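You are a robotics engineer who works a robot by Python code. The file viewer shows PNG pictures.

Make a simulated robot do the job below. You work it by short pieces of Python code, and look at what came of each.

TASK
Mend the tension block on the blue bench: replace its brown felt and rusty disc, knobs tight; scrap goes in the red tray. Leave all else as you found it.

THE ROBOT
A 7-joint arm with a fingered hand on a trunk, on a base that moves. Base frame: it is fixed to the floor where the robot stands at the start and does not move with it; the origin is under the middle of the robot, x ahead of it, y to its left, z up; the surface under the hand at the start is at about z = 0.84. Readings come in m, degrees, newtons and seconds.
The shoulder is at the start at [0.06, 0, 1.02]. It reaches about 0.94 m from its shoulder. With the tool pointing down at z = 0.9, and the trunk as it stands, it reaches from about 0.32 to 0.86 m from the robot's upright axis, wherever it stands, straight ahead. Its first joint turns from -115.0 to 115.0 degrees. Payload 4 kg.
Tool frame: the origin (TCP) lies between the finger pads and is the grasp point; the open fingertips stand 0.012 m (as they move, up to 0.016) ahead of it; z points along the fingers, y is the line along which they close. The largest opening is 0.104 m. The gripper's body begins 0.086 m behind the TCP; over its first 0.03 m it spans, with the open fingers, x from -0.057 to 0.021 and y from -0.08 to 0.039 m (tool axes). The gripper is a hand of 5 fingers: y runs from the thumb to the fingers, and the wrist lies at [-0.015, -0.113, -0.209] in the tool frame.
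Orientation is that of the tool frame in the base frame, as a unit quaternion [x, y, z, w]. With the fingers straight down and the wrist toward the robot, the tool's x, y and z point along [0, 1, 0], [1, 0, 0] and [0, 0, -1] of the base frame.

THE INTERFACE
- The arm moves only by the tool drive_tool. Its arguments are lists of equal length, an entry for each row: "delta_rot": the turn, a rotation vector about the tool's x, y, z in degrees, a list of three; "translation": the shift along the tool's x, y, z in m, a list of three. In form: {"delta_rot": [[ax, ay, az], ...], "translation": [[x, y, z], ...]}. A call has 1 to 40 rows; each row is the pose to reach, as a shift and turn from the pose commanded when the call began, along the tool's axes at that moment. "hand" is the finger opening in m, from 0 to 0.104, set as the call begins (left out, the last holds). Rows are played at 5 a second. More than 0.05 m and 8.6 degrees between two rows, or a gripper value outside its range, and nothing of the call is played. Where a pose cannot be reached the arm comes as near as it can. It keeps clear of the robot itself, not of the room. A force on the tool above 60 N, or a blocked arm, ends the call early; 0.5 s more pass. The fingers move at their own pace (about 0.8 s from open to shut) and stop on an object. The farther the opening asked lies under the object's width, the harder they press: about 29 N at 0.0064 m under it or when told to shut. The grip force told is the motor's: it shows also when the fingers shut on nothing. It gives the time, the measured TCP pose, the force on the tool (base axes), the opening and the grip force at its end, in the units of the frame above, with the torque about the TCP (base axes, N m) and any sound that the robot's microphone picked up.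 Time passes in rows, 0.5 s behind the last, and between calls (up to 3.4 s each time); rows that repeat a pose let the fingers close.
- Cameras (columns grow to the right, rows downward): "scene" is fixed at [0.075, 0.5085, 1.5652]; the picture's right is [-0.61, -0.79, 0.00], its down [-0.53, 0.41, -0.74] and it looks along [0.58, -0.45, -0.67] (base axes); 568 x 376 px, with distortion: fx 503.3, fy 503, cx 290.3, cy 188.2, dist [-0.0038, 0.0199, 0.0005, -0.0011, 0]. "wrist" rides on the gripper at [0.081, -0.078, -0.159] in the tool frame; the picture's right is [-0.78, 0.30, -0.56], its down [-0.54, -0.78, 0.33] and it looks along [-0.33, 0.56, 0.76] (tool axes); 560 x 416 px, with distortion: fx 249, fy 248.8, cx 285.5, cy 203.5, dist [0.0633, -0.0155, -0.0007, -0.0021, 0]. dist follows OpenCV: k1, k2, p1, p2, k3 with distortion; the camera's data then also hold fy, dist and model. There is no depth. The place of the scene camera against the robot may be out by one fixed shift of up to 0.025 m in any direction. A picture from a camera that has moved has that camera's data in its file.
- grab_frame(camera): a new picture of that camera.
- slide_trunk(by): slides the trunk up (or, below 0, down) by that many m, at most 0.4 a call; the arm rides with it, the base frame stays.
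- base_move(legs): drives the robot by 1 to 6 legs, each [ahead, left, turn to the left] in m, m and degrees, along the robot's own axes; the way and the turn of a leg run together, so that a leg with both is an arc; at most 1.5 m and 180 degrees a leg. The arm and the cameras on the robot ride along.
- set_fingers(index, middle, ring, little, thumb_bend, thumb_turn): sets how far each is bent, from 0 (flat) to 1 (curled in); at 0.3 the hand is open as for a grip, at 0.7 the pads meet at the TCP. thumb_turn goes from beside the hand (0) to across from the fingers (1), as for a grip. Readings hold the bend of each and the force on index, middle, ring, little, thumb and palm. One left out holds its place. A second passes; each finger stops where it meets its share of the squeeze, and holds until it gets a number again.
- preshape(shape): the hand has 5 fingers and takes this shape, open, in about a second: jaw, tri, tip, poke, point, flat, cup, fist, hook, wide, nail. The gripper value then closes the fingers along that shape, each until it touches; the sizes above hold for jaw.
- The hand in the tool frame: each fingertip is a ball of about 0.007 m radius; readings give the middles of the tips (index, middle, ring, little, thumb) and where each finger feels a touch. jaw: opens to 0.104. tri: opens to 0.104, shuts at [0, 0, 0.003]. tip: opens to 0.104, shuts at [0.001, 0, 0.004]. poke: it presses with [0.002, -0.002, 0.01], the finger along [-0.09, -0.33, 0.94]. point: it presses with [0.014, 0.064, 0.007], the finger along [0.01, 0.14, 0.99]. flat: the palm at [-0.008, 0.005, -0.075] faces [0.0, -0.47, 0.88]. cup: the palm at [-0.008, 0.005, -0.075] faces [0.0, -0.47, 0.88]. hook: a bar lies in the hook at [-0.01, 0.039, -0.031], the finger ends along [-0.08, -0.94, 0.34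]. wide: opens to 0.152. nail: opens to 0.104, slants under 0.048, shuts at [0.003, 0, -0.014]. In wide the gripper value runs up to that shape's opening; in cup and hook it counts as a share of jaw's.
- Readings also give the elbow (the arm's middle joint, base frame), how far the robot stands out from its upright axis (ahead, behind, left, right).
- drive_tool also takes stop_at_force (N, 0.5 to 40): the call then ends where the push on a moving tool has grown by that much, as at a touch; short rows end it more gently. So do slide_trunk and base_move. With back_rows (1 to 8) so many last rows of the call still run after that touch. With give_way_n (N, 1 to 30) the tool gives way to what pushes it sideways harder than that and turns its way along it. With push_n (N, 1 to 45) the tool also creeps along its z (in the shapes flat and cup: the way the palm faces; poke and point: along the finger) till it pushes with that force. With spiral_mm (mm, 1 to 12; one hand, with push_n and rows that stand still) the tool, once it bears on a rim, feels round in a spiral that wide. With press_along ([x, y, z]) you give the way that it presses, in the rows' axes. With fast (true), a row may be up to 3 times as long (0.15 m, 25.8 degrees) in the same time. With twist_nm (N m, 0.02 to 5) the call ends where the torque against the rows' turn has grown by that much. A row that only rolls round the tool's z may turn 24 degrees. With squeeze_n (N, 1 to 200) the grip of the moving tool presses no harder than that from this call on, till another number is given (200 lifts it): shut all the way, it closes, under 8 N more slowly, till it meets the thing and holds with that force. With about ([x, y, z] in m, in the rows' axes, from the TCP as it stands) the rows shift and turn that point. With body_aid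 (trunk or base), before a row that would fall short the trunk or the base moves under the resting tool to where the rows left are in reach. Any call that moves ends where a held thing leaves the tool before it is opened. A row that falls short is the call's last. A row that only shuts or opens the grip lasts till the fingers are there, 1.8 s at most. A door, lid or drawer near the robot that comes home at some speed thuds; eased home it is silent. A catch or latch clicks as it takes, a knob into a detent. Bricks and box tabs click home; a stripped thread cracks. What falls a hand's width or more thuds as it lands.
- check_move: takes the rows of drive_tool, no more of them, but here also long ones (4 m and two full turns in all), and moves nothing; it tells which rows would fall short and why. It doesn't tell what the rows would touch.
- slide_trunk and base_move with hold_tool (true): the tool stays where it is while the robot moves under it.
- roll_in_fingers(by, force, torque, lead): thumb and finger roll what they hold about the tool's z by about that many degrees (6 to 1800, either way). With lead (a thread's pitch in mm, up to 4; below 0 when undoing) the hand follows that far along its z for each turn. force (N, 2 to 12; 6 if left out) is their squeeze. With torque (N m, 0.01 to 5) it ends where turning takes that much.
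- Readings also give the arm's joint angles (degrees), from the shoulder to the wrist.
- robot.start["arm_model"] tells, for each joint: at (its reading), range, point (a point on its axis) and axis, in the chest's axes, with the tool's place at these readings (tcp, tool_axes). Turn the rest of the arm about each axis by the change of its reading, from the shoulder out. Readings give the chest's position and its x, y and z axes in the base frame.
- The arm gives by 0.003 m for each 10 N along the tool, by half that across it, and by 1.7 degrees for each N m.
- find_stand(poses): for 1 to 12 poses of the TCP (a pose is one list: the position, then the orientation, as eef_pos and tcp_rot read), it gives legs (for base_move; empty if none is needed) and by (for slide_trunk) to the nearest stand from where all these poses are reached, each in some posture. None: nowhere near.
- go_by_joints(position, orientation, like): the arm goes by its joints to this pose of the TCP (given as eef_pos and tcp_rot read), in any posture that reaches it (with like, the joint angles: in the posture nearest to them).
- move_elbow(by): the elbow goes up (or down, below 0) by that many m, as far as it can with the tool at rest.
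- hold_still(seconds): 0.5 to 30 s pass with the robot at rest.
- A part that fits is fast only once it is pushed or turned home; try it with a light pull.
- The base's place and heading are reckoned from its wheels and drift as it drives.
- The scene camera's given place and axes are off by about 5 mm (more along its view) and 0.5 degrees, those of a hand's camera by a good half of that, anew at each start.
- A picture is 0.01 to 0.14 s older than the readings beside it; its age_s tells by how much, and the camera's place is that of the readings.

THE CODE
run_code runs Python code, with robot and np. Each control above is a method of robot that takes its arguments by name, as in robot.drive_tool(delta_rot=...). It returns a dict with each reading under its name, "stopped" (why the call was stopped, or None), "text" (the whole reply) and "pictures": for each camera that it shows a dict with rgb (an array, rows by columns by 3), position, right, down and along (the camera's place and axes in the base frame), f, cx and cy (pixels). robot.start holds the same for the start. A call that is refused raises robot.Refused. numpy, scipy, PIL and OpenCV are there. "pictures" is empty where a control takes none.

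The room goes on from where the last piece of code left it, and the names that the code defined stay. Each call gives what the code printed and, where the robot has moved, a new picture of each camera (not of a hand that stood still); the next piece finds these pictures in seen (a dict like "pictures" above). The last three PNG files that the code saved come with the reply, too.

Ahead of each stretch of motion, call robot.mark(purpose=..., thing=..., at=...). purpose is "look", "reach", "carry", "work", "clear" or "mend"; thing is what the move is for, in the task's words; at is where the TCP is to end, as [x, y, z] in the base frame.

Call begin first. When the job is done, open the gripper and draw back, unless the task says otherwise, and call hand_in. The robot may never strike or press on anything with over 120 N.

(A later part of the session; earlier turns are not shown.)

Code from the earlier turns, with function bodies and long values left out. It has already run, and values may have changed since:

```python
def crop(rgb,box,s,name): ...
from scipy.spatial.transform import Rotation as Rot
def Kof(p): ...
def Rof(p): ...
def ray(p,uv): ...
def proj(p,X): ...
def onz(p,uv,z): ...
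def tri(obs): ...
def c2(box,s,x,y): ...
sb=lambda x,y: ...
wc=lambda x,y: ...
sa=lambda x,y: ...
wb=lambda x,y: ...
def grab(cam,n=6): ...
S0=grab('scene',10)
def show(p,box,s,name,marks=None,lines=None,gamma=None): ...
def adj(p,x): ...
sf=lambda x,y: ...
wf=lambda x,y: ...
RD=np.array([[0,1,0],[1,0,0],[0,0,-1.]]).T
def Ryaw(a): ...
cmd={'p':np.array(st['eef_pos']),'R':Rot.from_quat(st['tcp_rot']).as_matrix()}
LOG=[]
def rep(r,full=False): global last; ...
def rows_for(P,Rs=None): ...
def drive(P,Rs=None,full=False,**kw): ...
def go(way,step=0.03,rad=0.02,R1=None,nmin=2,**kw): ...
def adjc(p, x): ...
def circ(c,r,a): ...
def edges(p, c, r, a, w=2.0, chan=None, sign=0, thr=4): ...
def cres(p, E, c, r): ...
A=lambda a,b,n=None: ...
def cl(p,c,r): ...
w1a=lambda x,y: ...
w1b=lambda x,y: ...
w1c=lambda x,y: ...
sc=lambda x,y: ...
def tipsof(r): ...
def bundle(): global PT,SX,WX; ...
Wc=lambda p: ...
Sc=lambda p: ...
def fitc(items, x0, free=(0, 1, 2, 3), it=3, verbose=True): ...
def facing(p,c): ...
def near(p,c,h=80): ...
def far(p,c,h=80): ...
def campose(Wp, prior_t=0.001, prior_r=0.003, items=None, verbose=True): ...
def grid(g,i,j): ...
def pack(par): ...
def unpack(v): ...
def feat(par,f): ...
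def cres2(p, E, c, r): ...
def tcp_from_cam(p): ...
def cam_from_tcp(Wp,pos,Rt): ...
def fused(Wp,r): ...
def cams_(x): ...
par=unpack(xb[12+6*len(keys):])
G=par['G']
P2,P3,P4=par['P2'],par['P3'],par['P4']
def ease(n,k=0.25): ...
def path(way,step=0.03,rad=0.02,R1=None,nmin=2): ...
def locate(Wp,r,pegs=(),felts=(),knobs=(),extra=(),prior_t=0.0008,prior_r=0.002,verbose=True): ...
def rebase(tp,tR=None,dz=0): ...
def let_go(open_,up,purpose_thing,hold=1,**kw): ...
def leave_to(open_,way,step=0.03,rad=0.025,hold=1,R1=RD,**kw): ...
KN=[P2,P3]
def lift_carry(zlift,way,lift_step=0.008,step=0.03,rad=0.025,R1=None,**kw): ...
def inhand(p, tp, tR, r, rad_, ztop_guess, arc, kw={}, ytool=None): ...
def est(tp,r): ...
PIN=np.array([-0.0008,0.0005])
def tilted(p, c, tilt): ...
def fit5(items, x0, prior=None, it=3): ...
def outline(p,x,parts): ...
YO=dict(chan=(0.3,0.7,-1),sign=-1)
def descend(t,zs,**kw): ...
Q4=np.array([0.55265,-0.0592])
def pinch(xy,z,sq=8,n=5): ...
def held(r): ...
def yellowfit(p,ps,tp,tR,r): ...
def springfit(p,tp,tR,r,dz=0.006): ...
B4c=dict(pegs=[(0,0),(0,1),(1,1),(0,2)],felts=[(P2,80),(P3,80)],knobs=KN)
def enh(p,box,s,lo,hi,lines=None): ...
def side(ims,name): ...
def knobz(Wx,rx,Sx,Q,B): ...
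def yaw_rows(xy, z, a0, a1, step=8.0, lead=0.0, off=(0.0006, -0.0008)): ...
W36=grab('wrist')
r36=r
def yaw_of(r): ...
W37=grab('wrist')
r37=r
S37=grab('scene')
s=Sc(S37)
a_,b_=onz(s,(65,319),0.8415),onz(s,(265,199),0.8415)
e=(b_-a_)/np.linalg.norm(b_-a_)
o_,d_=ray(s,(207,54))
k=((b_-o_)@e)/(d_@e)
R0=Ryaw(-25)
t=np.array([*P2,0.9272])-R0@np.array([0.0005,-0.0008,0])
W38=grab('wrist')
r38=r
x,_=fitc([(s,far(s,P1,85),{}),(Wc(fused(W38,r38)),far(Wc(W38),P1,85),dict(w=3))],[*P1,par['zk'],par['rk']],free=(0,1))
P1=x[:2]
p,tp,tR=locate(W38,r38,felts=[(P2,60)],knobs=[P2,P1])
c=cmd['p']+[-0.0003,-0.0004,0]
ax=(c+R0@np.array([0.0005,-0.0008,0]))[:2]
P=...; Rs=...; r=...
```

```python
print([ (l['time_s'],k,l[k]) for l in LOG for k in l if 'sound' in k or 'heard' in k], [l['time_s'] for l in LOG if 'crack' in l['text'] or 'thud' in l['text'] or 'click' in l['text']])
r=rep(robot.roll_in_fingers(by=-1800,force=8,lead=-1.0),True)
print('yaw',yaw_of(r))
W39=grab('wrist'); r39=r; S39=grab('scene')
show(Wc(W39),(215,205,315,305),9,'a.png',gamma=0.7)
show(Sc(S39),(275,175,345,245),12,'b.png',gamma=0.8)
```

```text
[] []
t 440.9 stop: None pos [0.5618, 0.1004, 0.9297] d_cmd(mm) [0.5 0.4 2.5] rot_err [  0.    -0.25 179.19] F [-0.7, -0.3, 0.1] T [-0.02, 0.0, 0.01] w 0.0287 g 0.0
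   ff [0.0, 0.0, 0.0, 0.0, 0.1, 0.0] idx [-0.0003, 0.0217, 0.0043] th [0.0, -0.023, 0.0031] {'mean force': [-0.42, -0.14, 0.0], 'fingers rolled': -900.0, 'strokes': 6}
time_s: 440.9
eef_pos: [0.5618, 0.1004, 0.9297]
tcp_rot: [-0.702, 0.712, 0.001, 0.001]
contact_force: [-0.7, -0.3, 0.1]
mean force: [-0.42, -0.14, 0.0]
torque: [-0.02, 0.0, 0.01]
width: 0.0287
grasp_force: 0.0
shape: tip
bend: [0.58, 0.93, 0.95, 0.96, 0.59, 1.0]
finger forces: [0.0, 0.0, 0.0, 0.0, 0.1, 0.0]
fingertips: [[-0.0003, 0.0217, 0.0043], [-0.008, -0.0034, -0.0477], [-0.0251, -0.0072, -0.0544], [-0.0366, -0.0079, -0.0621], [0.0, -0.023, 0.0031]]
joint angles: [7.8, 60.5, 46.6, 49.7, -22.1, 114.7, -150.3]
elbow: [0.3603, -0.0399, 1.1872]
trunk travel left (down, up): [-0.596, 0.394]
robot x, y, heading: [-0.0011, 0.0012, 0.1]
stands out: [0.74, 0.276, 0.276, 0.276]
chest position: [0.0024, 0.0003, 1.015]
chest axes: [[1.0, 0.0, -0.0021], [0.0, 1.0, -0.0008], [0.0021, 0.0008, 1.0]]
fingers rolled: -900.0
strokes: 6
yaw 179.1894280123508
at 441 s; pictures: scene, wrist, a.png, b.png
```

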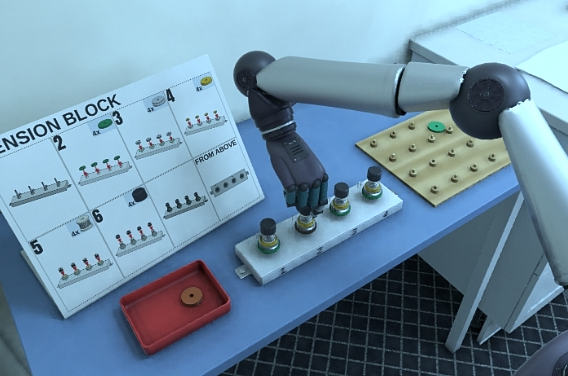

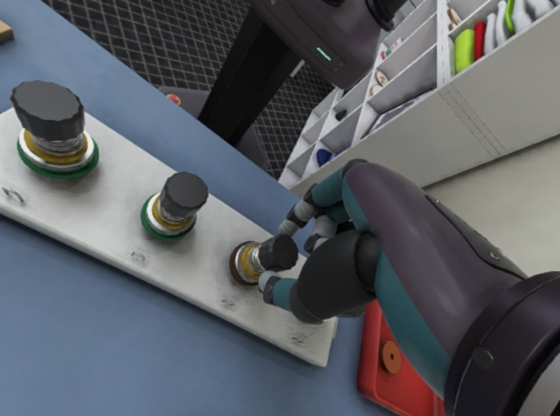

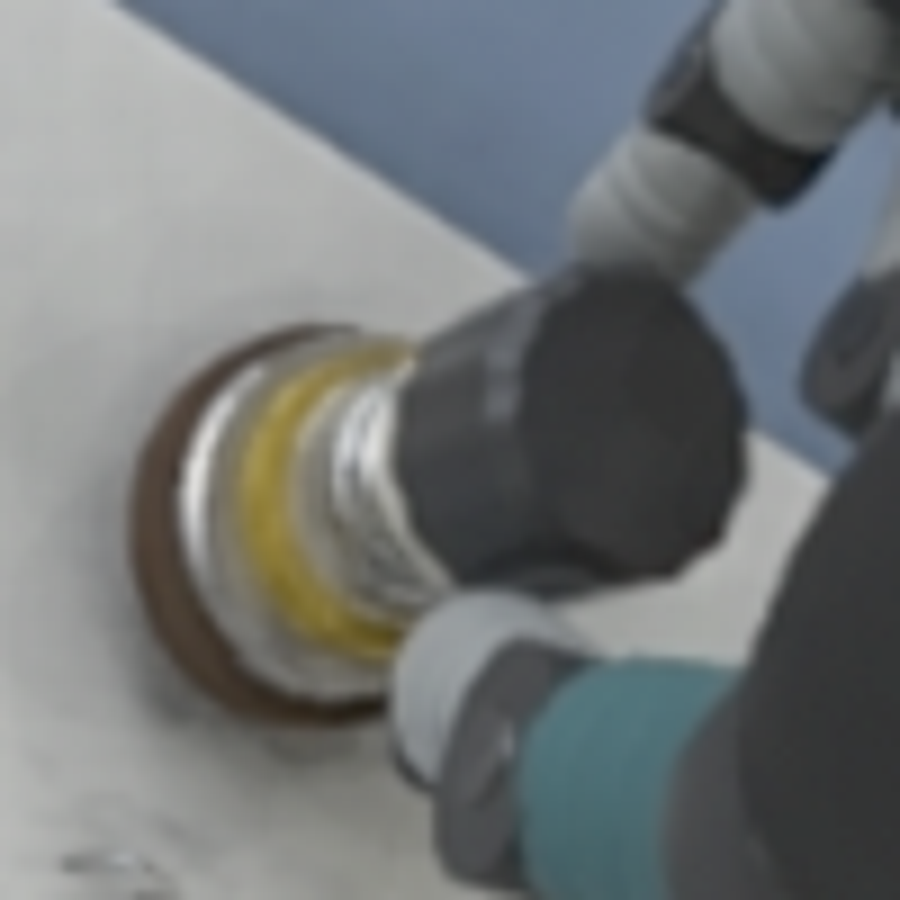

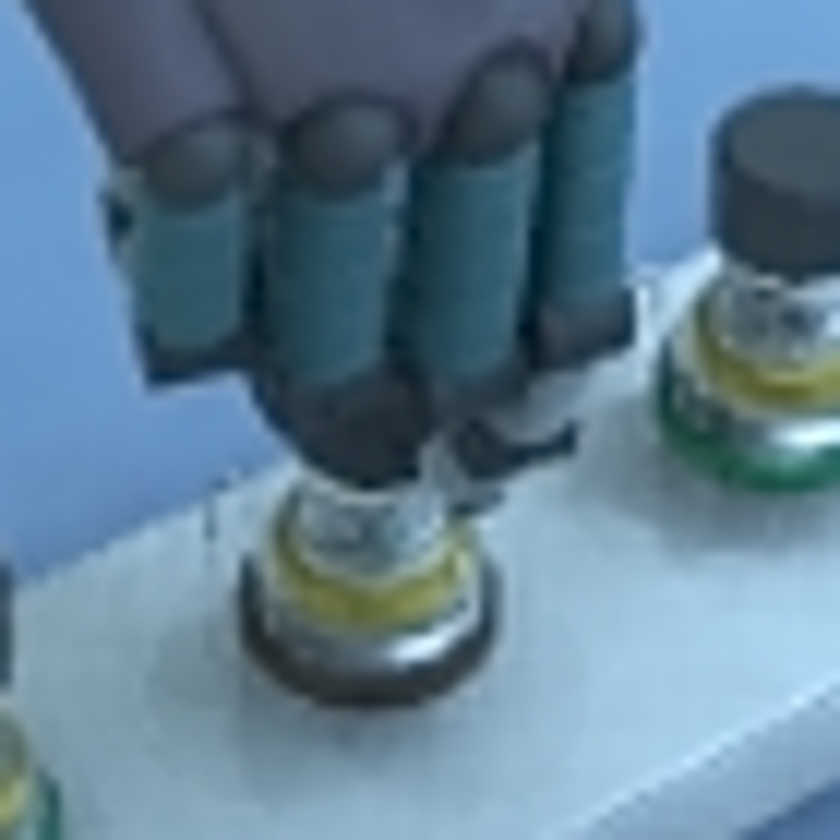

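```python
r=rep(robot.roll_in_fingers(by=-1800,force=8,lead=-1.0),True)
print('yaw',yaw_of(r))
W40=grab('wrist'); r40=r; S40=grab('scene')
show(Wc(W40),(215,205,315,305),9,'a.png',gamma=0.7)
show(Sc(S40),(275,175,345,245),12,'b.png',gamma=0.8)
```

```text
t 490.9 stop: it has come off its thread and is still held pos [0.5612, 0.0995, 0.9364] d_cmd(mm) [-0.1 -0.5  9.2] rot_err [  0.13   0.13 179.11] F [-0.4, -0.1, -0.4] T [0.0, 0.02, 0.04] w 0.0203 g 8.1
   ff [7.9, 0.1, 0.0, 0.1, 7.9, 0.0] idx [0.0011, 0.0186, 0.0036] th [-0.0003, -0.0173, 0.0031] {'touch': [[0.001, 0.0137, 0.004], None, None, None, [0.0004, -0.0119, 0.0028]], 'fingers rolled': -540.0, 'strokes': 4}
time_s: 490.9
eef_pos: [0.5612, 0.0995, 0.9364]
tcp_rot: [-0.702, 0.713, 0.0, -0.001]
contact_force: [-0.4, -0.1, -0.4]
torque: [0.0, 0.02, 0.04]
width: 0.0203
grasp_force: 8.1
shape: tip
bend: [0.61, 1.0, 1.0, 1.0, 0.63, 1.0]
finger forces: [7.9, 0.1, 0.0, 0.1, 7.9, 0.0]
fingertips: [[0.0011, 0.0186, 0.0036], [-0.008, -0.0029, -0.0587], [-0.0253, -0.0047, -0.0651], [-0.0367, -0.0049, -0.0719], [-0.0003, -0.0173, 0.0031]]
touch: [[0.001, 0.0137, 0.004], -, -, -, [0.0004, -0.0119, 0.0028]]
joint angles: [5.5, 58.7, 40.3, 48.8, -17.9, 115.0, -152.8]
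elbow: [0.3603, -0.0302, 1.1976]
trunk travel left (down, up): [-0.596, 0.394]
robot x, y, heading: [-0.0011, 0.0012, 0.1]
stands out: [0.741, 0.276, 0.276, 0.276]
chest position: [0.0024, 0.0003, 1.0149]
chest axes: [[1.0, 0.0, -0.0021], [0.0, 1.0, -0.0008], [0.0021, 0.0008, 1.0]]
fingers rolled: -540.0
strokes: 4
stopped: it has come off its thread and is still held
yaw 179.1091111607347
at 491 s; pictures: scene, wrist, a.png, b.png
```

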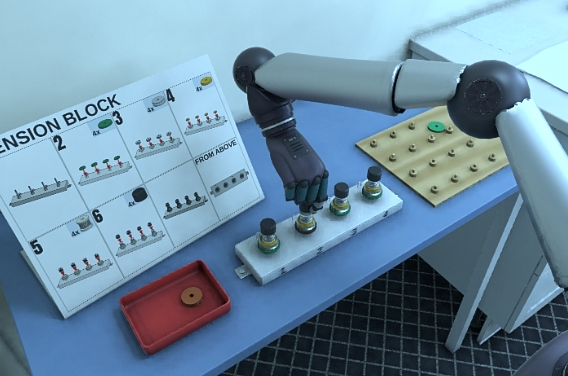

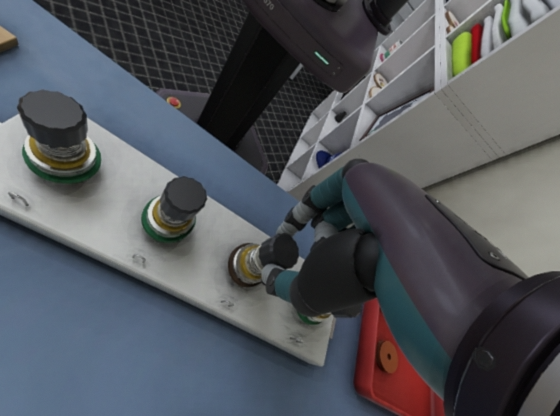

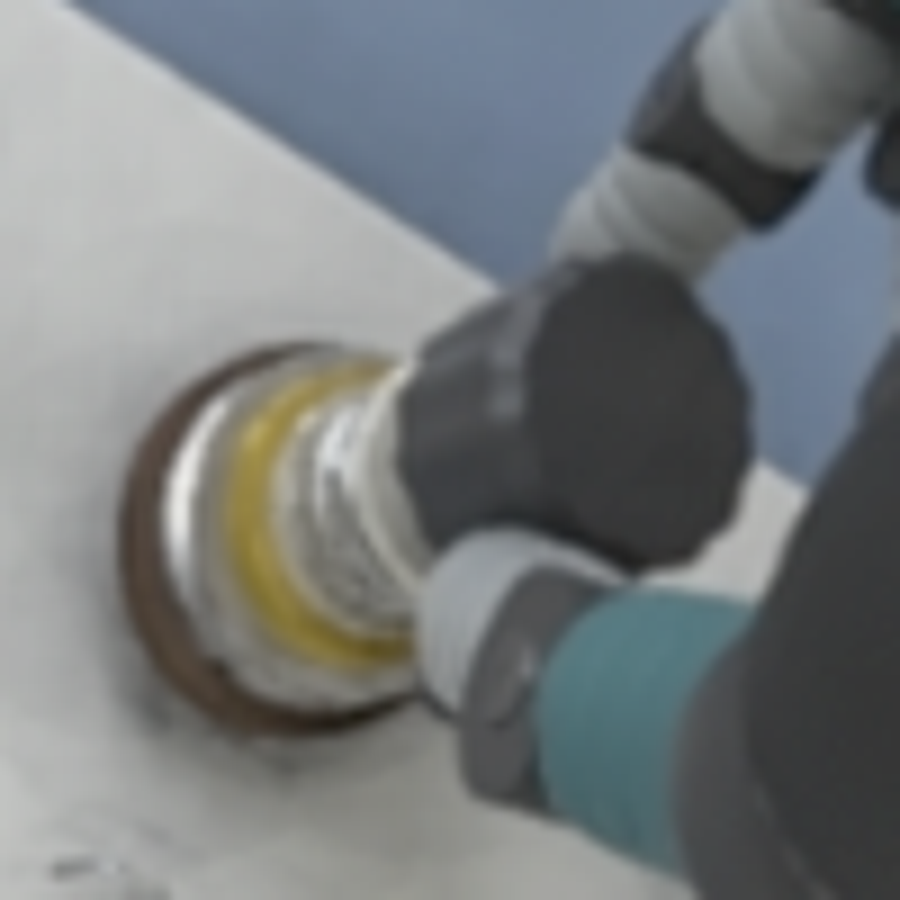

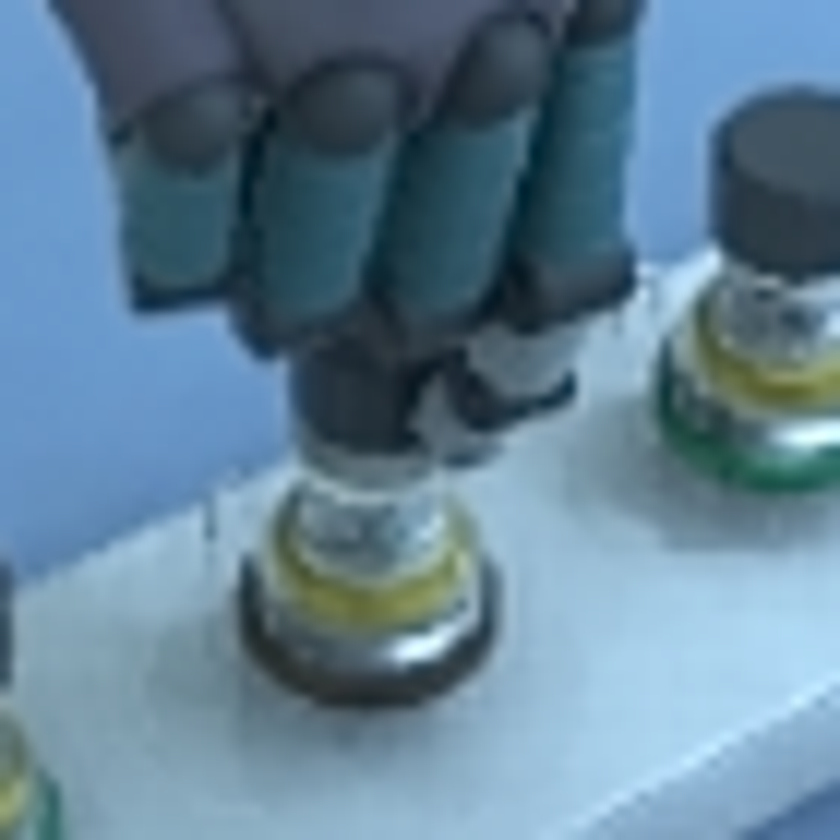

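```python
p,tp,tR=locate(W40,r40,felts=[(P4,80),(P3,80)],knobs=[P3,Q4])
cmd['p']=(tp+np.array(r40['eef_pos']))/2; cmd['R']=Rot.from_matrix([tR,Rot.from_quat(r40['tcp_rot']).as_matrix()]).mean().as_matrix()
print('yaw',Rot.from_matrix(cmd['R']@RD.T).as_rotvec(degrees=True))
pg=grid(G,1,0); t=pg-[0.0005,0.0007]; c=cmd['p']
P,Rs=path([[c[0],c[1],0.97],[t[0],-0.10,0.968],[*t,0.94],[*t,0.888]],R1=Ryaw(0.5),rad=0.025)
ys=[Rot.from_matrix(R@RD.T).as_rotvec(degrees=True)[2] for R in Rs]; print(len(P),np.round(ys[::4]))
assert all(y>0 for y in ys)
tx=robot.check_move(**rows_for(P,Rs))['text']; print(tx); assert 'every row is in reach' in tx
robot.mark(purpose='carry',thing='knob of post 2',at=[float(t[0]),float(t[1]),0.866])
r=drive(P,Rs,squeeze_n=10)
W41=grab('wrist'); r41=r
BK=dict(pegs=[(0,0),(0,1),(2,0),(3,0),(0,2),(1,2)],felts=[(P4,85)])
p,tp,tR=locate(W41,r41,**BK)
inhand(p,tp,tR,r,par['rk'],tp[2]+0.005,far(p,tp,55),dict(w=2.0)); print(pg)
show(p,(215,205,315,305),9,'a.png',lines=[cl(p,[*pg,par['zc']],par['rc'])],gamma=0.7)
```

```text
corr [-0.0003  0.0003 -0.0002 -0.001  -0.001   0.0019] rms px 0.46 | tcp [0.5613 0.1    0.9352] tilt [  0.12   0.28 179.24] | minus cmd mm [-0. -0.  8.]
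yaw [  0.1213   0.2052 179.1771]
26 [178. 155. 122.  90.  57.  25.   2.]
every row is in reach
fingertips at the last pose, as now bent (base frame): [[0.578, -0.191, 0.883], [0.556, -0.2, 0.946], [0.554, -0.217, 0.952], [0.555, -0.229, 0.958], [0.542, -0.192, 0.885]]
t 496.6 stop: None pos [0.5582, -0.1934, 0.8872] d_cmd(mm) [ 1.  -2.1 -0.8] rot_err [ 0.24 -0.08  0.15] F [-0.1, -0.8, -0.1] T [0.0, 0.03, -0.03] w 0.0204 g 10.1
   ff [9.6, 0.0, 0.0, 0.0, 9.5, 0.0] idx [0.0002, 0.018, 0.0041] th [-0.0012, -0.0164, 0.003] {'touch': [[0.0003, 0.0143, 0.0028], None, None, None, [-0.0011, -0.0115, 0.0027]], "joints allow a turn about the tool's z of": [200.0, -160.0]}
corr [ 0.0012 -0.0012  0.0002  0.0029  0.001  -0.0008] rms px 0.27 | tcp [ 0.5598 -0.1936  0.8872] tilt [ 0.46 -0.02  0.64] | minus cmd mm [ 2.6 -2.3 -0.8]
touch mid [-0.0004  0.0014  0.0027] tips mid [-0.0005  0.0008  0.0036]
   tool [-0.0019  0.0016 -0.003 ] base [ 0.5614 -0.1955  0.8902]
   tool [-0.0013  0.001  -0.004 ] base [ 0.5609 -0.1949  0.8912]
   tool [-0.0007  0.0005 -0.005 ] base [ 0.5603 -0.1943  0.8922]
   tool [-0.0001 -0.0001 -0.006 ] base [ 0.5597 -0.1937  0.8932]
   tool [ 0.0005 -0.0006 -0.007 ] base [ 0.5592 -0.1931  0.8942]
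[ 0.5577 -0.1906]
at 497 s; pictures: scene, wrist, a.png
```

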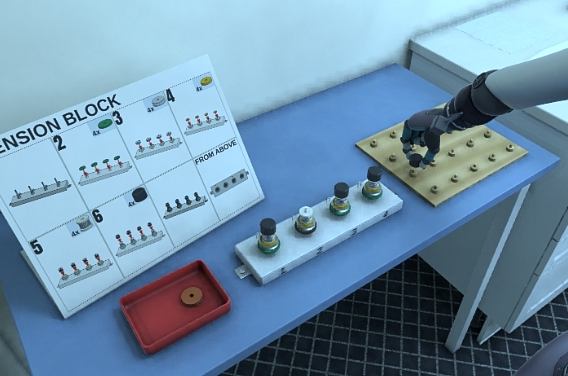

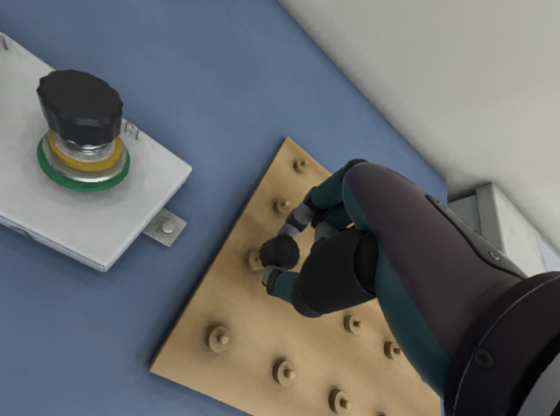

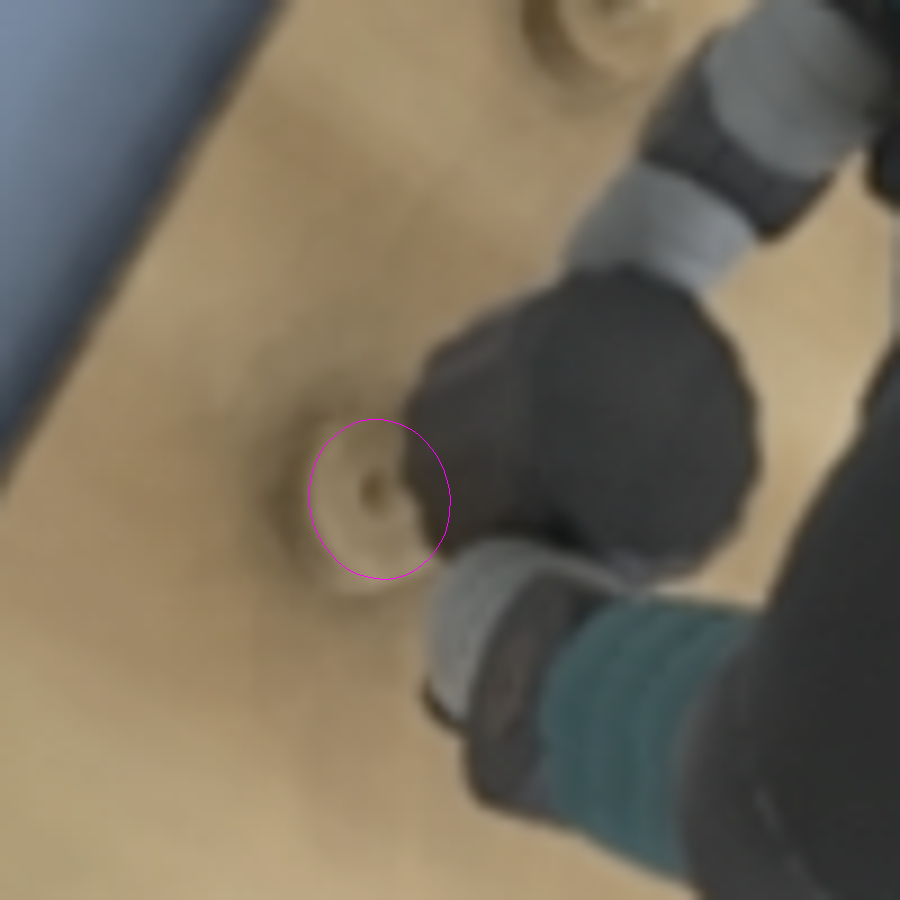

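```python
def Rm(tR,r): return Rot.from_matrix([tR,Rot.from_quat(r['tcp_rot']).as_matrix()]).mean().as_matrix()
offs=np.array([0.5605,-0.1945])-tp[:2]; rebase(est(tp,r),Rm(tR,r)); t=pg-offs
r=descend(t,[0.884,0.880,0.877,0.8745,0.872,0.8695,0.8675,0.866],stop_at_force=5)
W42=grab('wrist'); r42=r
p,tp,tR=locate(W42,r42,**BK)
fitc([(p,far(p,pg,55),{})],[*pg,0.871,par['rk']],free=(2,))
show(p,(215,205,315,305),9,'a.png',lines=[cl(p,[*pg,0.871],par['rk'])],gamma=0.7)
```

```text
t 498.6 stop: None pos [0.5558, -0.1895, 0.8683] d_cmd(mm) [-1.2  0.1  2.3] rot_err [-0.08  0.24  0.16] F [0.6, -0.3, 2.2] T [0.0, -0.02, 0.0] w 0.0204 g 10.1
   ff [9.7, 0.0, 0.0, 0.1, 10.1, 0.0] idx [0.0002, 0.018, 0.0041] th [-0.0012, -0.0164, 0.003] {'touch': [[-0.0005, 0.0138, 0.0038], None, None, None, [-0.0007, -0.0121, 0.0029]], "joints allow a turn about the tool's z of": [210.0, -170.0]}
corr [ 0.0016 -0.0006 -0.0001  0.0035  0.0019 -0.0012] rms px 0.28 | tcp [ 0.5571 -0.1894  0.8671] tilt [0.12 0.29 0.12] | minus cmd mm [0.1 0.2 1.1]
[ 0.5577 -0.1906  0.8722  0.0134] n [14] rms 0.2
at 499 s; pictures: scene, wrist, a.png
```

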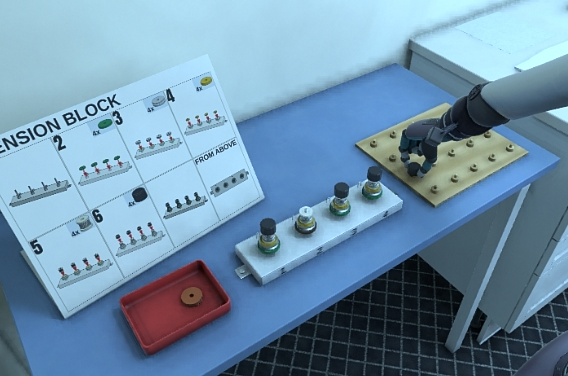

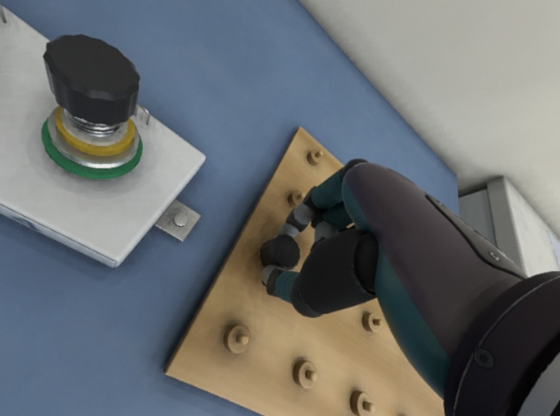

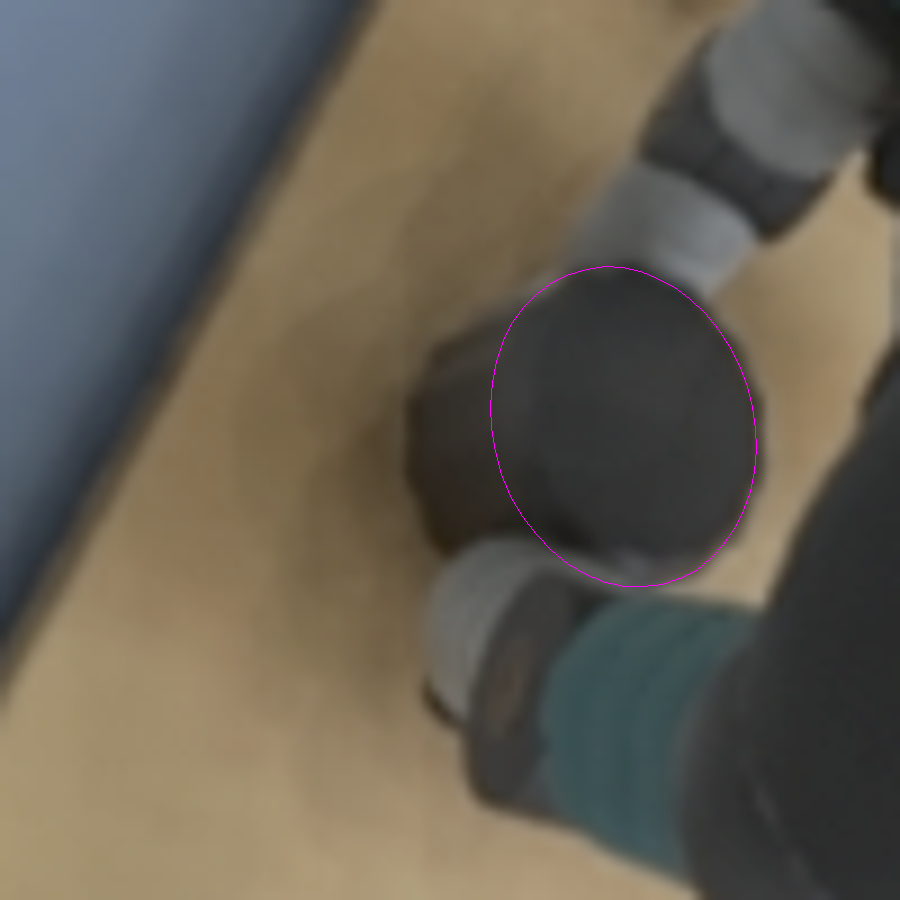

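```python
rebase(est(tp,r),Rm(tR,r),-0.0006); c=cmd['p']; t=P2-PIN+[-0.001,0]
robot.mark(purpose='reach',thing='spring of post 2',at=[float(t[0]),float(t[1]),0.910])
r=leave_to(0.040,[[c[0],c[1],0.93],[c[0],-0.12,0.965],[*t,0.965],[*t,0.9105]],hold=2,step=0.04)
W43=grab('wrist'); r43=r; S43=grab('scene'); s=Sc(S43)
p36=locate(W36,r36,pegs=[(0,0),(0,1),(1,1)],felts=[(P2,70),(P3,80)],knobs=KN,verbose=False)[0]
q=Wc(fused(W43,r43)); q38=Wc(fused(W38,r38)); s0=Sc(S0)
print('knob1'); fitc([(q,far(q,P1,85),{}),(q38,far(q38,P1,85),{}),(s0,far(s0,P1,85),{})],[*P1,par['zk'],par['rk']],free=(0,1,2))
print('felt1'); fitc([(q,near(q,P1,80),{}),(q38,near(q38,P1,80),{}),(s0,near(s0,P1,80),{}),(p36,near(p36,P1,60),{})],[*P1,par['zf'],par['rf']],free=(0,1,2))
print('line',P3+2*(P3-Q4)*1.0, P2+(P2-Q4)/2)
for nm,Q in(('1',P2+(P2-Q4)/2),('2',P2),('3',P3),('4',Q4)):
    print(nm); fitc([(s0,far(s0,Q,60),{})],[*Q,0.932,0.0131],free=(2,)); fitc([(s0,near(s0,Q,50),{})],[*Q,0.916,0.0131],free=(2,))
show(q,(125,160,325,305),6,'a.png',gamma=0.7)
```

```text
t 503.5 stop: None pos [0.5614, 0.1011, 0.9084] d_cmd(mm) [ 0.8  0.7 -2.1] rot_err [-0.32  0.   -0.32] F [0.5, -0.6, -0.3] T [-0.02, 0.03, 0.02] w 0.0394 g 0.0
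   ff [0.0, 0.0, 0.1, 0.0, 0.0, 0.1] idx [0.0008, 0.0274, 0.0041] th [0.0005, -0.0283, 0.0028] {"joints allow a turn about the tool's z of": [170.0, -200.0]}
knob1
[0.5657 0.1799 0.9298 0.0134] n [14, 22, 22] rms 0.56
felt1
[0.5648 0.1804 0.8763 0.0199] n [11, 21, 19, 16] rms 0.47
line [0.5648 0.181 ] [0.5649 0.181 ]
1
[0.5649 0.181  0.9313 0.0131] n [16] rms 0.08
[0.5649 0.181  0.9154 0.0131] n [13] rms 0.23
2
[0.5608 0.1009 0.9311 0.0131] n [16] rms 0.09
[0.5608 0.1009 0.9154 0.0131] n [13] rms 0.12
3
[0.5567 0.0209 0.9315 0.0131] n [16] rms 0.13
[0.5567 0.0209 0.9155 0.0131] n [13] rms 0.18
4
[ 0.5526 -0.0592  0.9318  0.0131] n [14] rms 0.23
[ 0.5526 -0.0592  0.9155  0.0131] n [13] rms 0.17
at 504 s; pictures: scene, wrist, a.png
```

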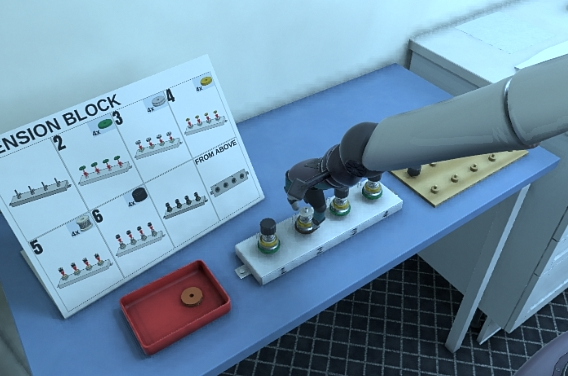

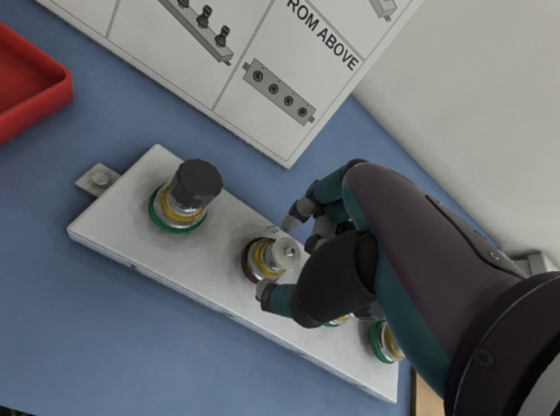

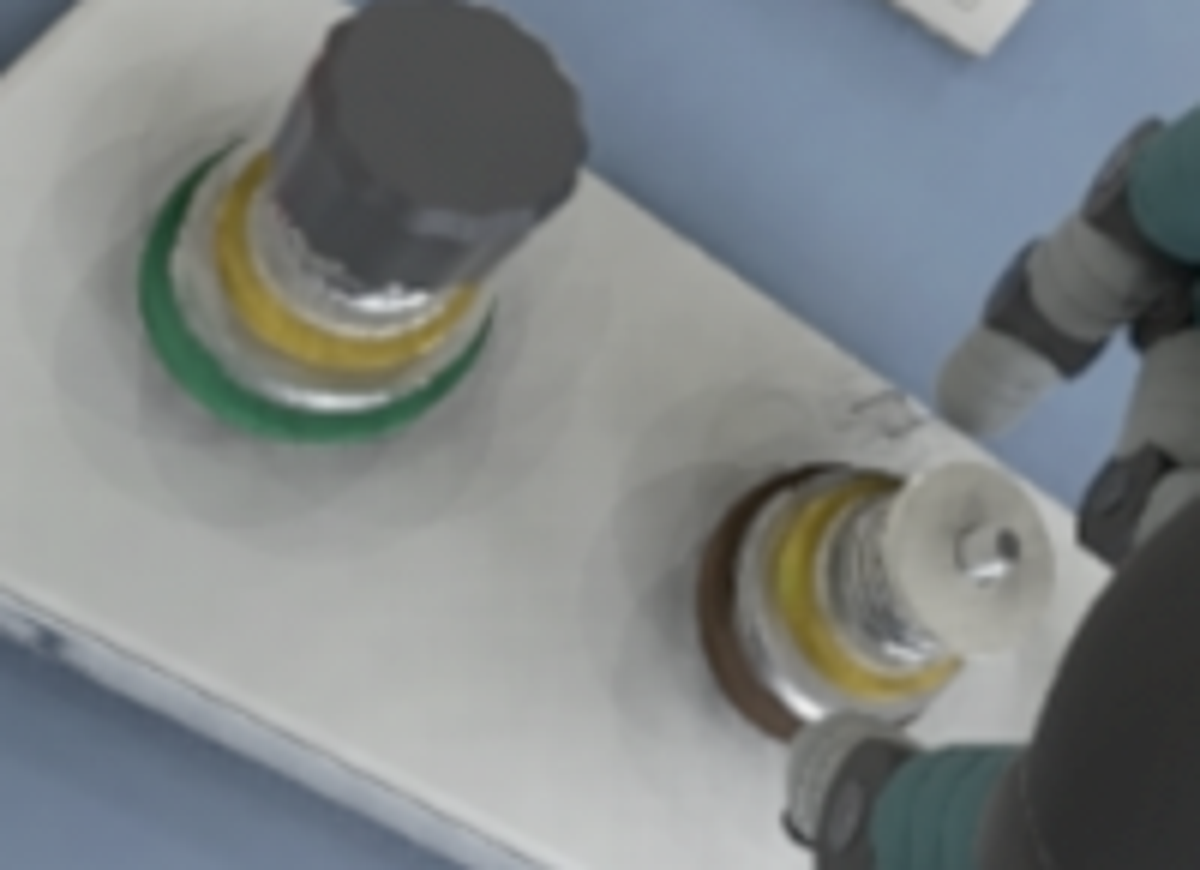

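```python
P1=np.array([0.5649,0.181]); Q2=P2.copy()
def felt4(h=35): return ([*P4,par['zf']],par['rf'],'n',h,{})
B2=dict(felts=[(P1,80),(P2,60)],knobs=[P1],extra=[felt4()],prior_r=0.0015)
p,tp,tR=locate(W43,r43,**B2); p43=p
print('post top',onz(p,c2((125,160),6,1006,545),0.9218),P2)
x,_=fitc([(p,far(p,P2,70),{})],[*P2,0.9157,0.012],free=(0,1)); print('pinch off mm',(tp[:2]+PIN-x[:2])*1e3)
rebase(est(tp,r),Rm(tR,r))
r=pinch(P2-PIN,0.9098,sq=10)
assert held(r)
pg=grid(G,0,0); t=pg-[-0.0015,0.0007]+[0.001,0.0005]
robot.mark(purpose='carry',thing='spring of post 2',at=[float(t[0]),float(t[1]),0.870])
c=cmd['p'].copy()
r=lift_carry(0.942,[[c[0],c[1],0.972],[0.53,-0.10,0.968],[*t,0.94],[*t,0.890]],R1=RD,step=0.04,rad=0.03)
W44=grab('wrist'); r44=r
BP=dict(pegs=[(2,0),(3,0),(0,1),(0,2),(0,3)],felts=[(P4,85)])
p,tp,tR=locate(W44,r44,**BP)
inhand(p,tp,tR,r,0.0033,tp[2]+0.006,A(0,360),dict(w=2.5)); print(pg)
show(p,(215,205,315,305),9,'a.png',lines=[cl(p,[*pg,par['zc']],par['rc'])],gamma=0.7)
```

```text
corr [-0.0005  0.0021 -0.0005  0.0013  0.0007 -0.    ] rms px 0.48 | tcp [0.5608 0.103  0.9085] tilt [-0.26  0.02 -0.27] | minus cmd mm [ 0.2  2.6 -2. ]
post top [0.5608 0.101  0.9218] [0.5608 0.1009]
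[0.5619 0.1012 0.9157 0.012 ] n [16] rms 0.59
pinch off mm [-1.938   2.3475]
t 505.1 stop: None pos [0.5614, 0.0998, 0.9093] d_cmd(mm) [-0.2 -0.6 -0.5] rot_err [ 0.   -0.32  0.32] F [0.2, 1.0, -0.5] T [-0.01, 0.03, 0.0] w 0.0173 g 9.9
   ff [10.2, 0.0, 0.0, 0.0, 10.1, 0.0] idx [0.0009, 0.0156, 0.004] th [-0.0008, -0.0162, 0.0034] {'mean force': [0.08, -0.04, 0.18], 'touch': [[0.0008, 0.011, 0.0041], None, None, None, [0.0, -0.0099, 0.0033]], "joints allow a turn about the tool's z of": [170.0, -200.0]}
t 509.9 stop: None pos [0.4974, -0.1902, 0.8887] d_cmd(mm) [-0.6 -2.6 -1.3] rot_err [ 0.16 -0.32  0.32] F [-0.8, 0.6, 0.6] T [0.0, -0.01, 0.0] w 0.0179 g 10.1
   ff [10.0, 0.1, 0.0, 0.0, 9.9, 0.0] idx [0.0004, 0.0164, 0.004] th [-0.0008, -0.0162, 0.0034] {'touch': [[0.0001, 0.0114, 0.0037], None, None, None, [0.0001, -0.0112, 0.0031]], "joints allow a turn about the tool's z of": [220.0, -180.0]}
corr [ 0.0012 -0.      0.0005  0.0008 -0.0002 -0.0022] rms px 0.19 | tcp [ 0.4986 -0.1901  0.889 ] tilt [ 0.16 -0.32  0.18] | minus cmd mm [ 0.7 -2.5 -1. ]
touch mid [0.0001 0.0001 0.0034] tips mid [-0.0002  0.0001  0.0037]
   tool [-0.001   0.0015 -0.004 ] base [ 0.5001 -0.1911  0.893 ]
   tool [-0.0005  0.001  -0.005 ] base [ 0.4996 -0.1906  0.894 ]
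   tool [ 0.      0.0005 -0.006 ] base [ 0.4991 -0.1901  0.895 ]
   tool [ 0.0005 -0.     -0.007 ] base [ 0.4986 -0.1896  0.896 ]
   tool [ 0.0011 -0.0005 -0.008 ] base [ 0.4981 -0.1891  0.897 ]
[ 0.4955 -0.1874]
at 510 s; pictures: scene, wrist, a.png
```

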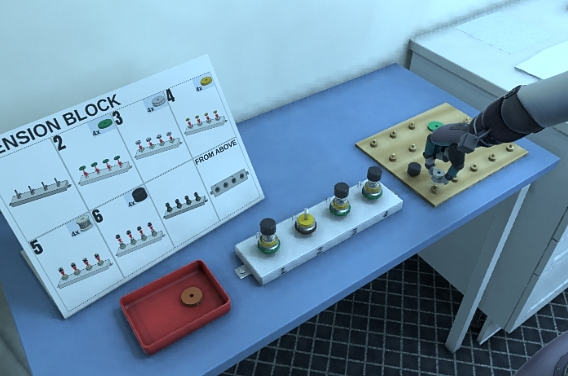

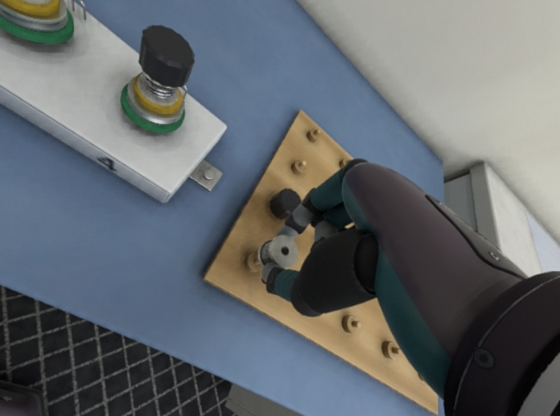

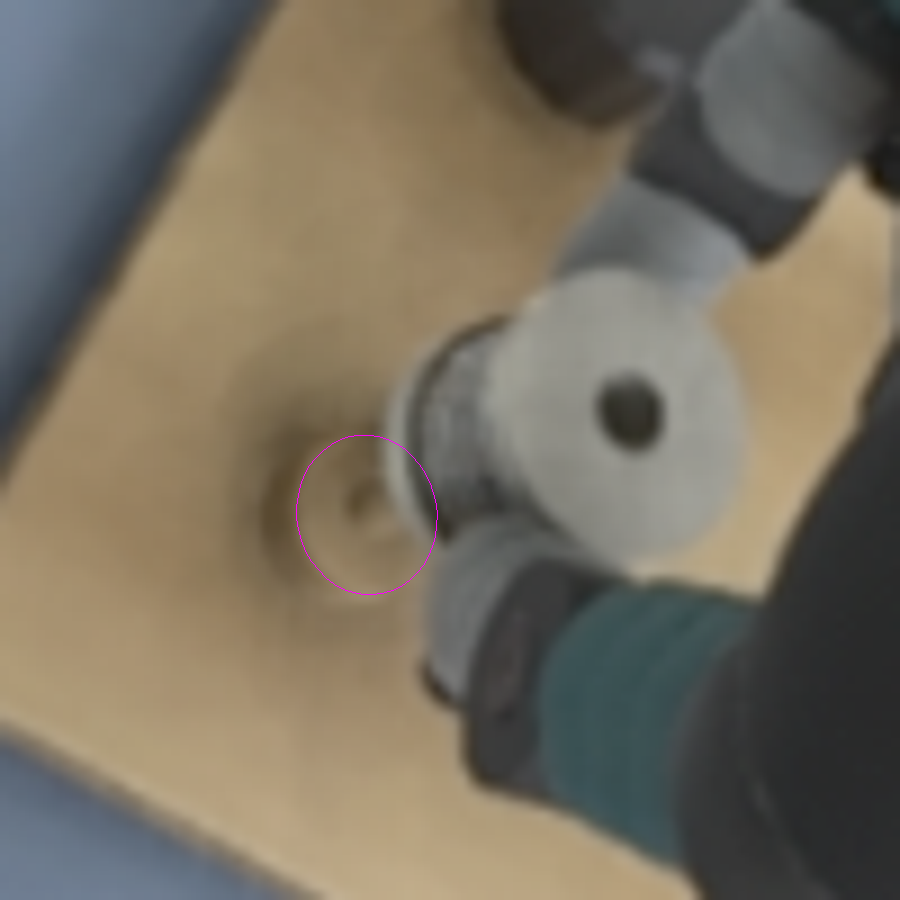

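```python
offs=np.array([0.4989,-0.1899])-tp[:2]; rebase(est(tp,r),Rm(tR,r)); t=pg-offs
r=descend(t,[0.886,0.882,0.879,0.876,0.873,0.871,0.869],stop_at_force=5)
W45=grab('wrist'); r45=r
p,tp,tR=locate(W45,r45,**BP)
xh,_=fitc([(p,A(0,360),dict(w=2))],[*pg,0.8763,0.0033],free=(0,1))
show(p,(215,205,315,305),9,'a.png',lines=[cl(p,[*pg,0.8763],0.012)],gamma=0.7)
```

```text
t 511.9 stop: None pos [0.4947, -0.1874, 0.8711] d_cmd(mm) [-0.5  0.2  2.1] rot_err [-0.24  0.08 -0.08] F [0.7, 0.7, 0.9] T [0.01, 0.03, -0.01] w 0.0179 g 9.7
   ff [10.2, 0.0, 0.0, 0.1, 10.0, 0.0] idx [0.0004, 0.0164, 0.004] th [-0.0008, -0.0162, 0.0034] {'touch': [[-0.0002, 0.0121, 0.0043], None, None, None, [-0.0002, -0.0113, 0.0025]], "joints allow a turn about the tool's z of": [220.0, -180.0]}
corr [ 0.0009 -0.0001 -0.0008  0.0014  0.0002 -0.0018] rms px 0.17 | tcp [ 0.4954 -0.1872  0.8699] tilt [-0.14  0.06 -0.17] | minus cmd mm [0.2 0.4 0.9]
[ 0.4957 -0.1871  0.8763  0.0033] n [46] rms 0.13
at 512 s; pictures: scene, wrist, a.png
```

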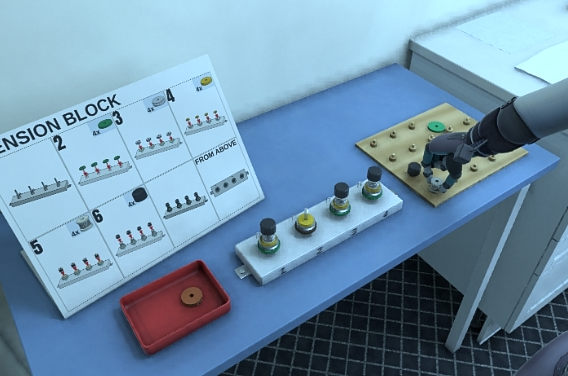

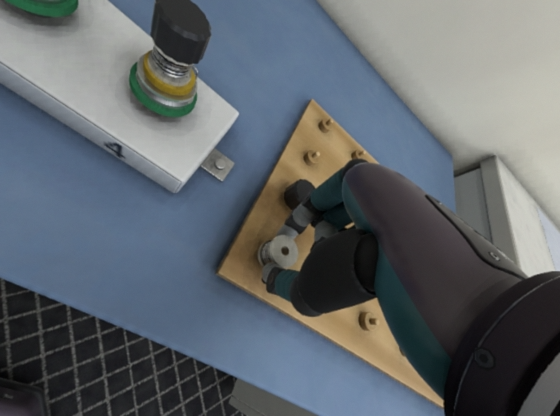

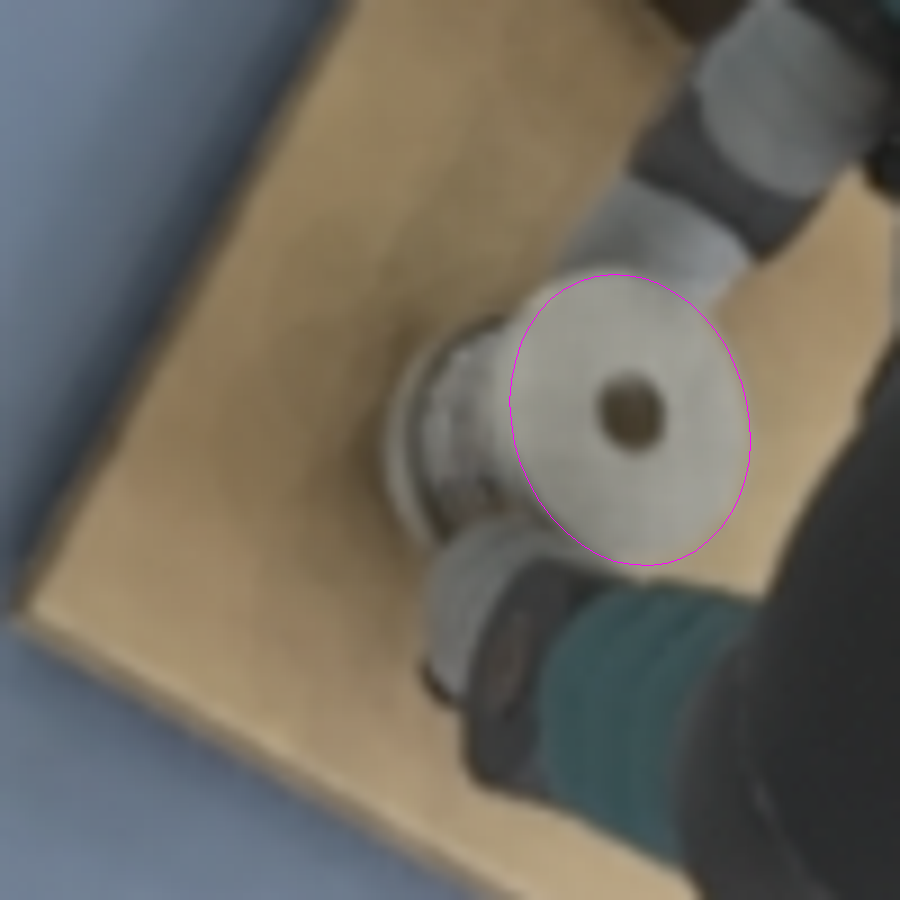

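```python
FF=np.array([0.0002,0.0022,-0.0013])   # how the arm lands at post 2 against its aim, coming from the board
rebase(est(tp,r),Rm(tR,r),-0.0004); c=cmd['p']; t=np.array([*(P2-PIN),0.8985])-FF
robot.mark(purpose='reach',thing='yellow washer of post 2',at=[float(t[0]),float(t[1]),0.898])
r=leave_to(0.044,[[c[0],c[1],0.93],[0.515,-0.12,0.965],[t[0],t[1],0.965],t],hold=2,step=0.04)
W46=grab('wrist'); r46=r
p,tp,tR=locate(W46,r46,**B2); p46=p
x,_=fitc([(p,A(0,360),YO)],[*P2,0.895,0.0145],free=(0,1)); print('pinch off mm',(tp[:2]+PIN-x[:2])*1e3)
show(p,(215,205,315,305),9,'a.png',lines=[cl(p,[*P2,0.895],0.0145),proj(p,[[*P2,0.895],[*P2,0.9218]])],gamma=0.7)
```

```text
t 516.9 stop: None pos [0.5596, 0.099, 0.899] d_cmd(mm) [-1.8  0.8 -0.8] rot_err [-0.32 -0.   -0.08] F [-0.3, -0.3, -0.1] T [-0.02, -0.01, 0.01] w 0.0447 g 0.1
   ff [0.0, 0.0, 0.0, 0.0, 0.0, 0.0] idx [0.0005, 0.029, 0.0037] th [-0.0005, -0.0297, 0.0032] {"joints allow a turn about the tool's z of": [170.0, -200.0]}
corr [ 0.0001  0.0006 -0.0004  0.0024  0.0004 -0.    ] rms px 0.37 | tcp [0.5599 0.1003 0.8988] tilt [-0.14  0.08 -0.07] | minus cmd mm [-1.5  2.1 -1. ]
[0.5603 0.1016 0.895  0.0145] n [38] rms 0.54
pinch off mm [-1.2124 -0.7952]
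at 517 s; pictures: scene, wrist, a.png
```

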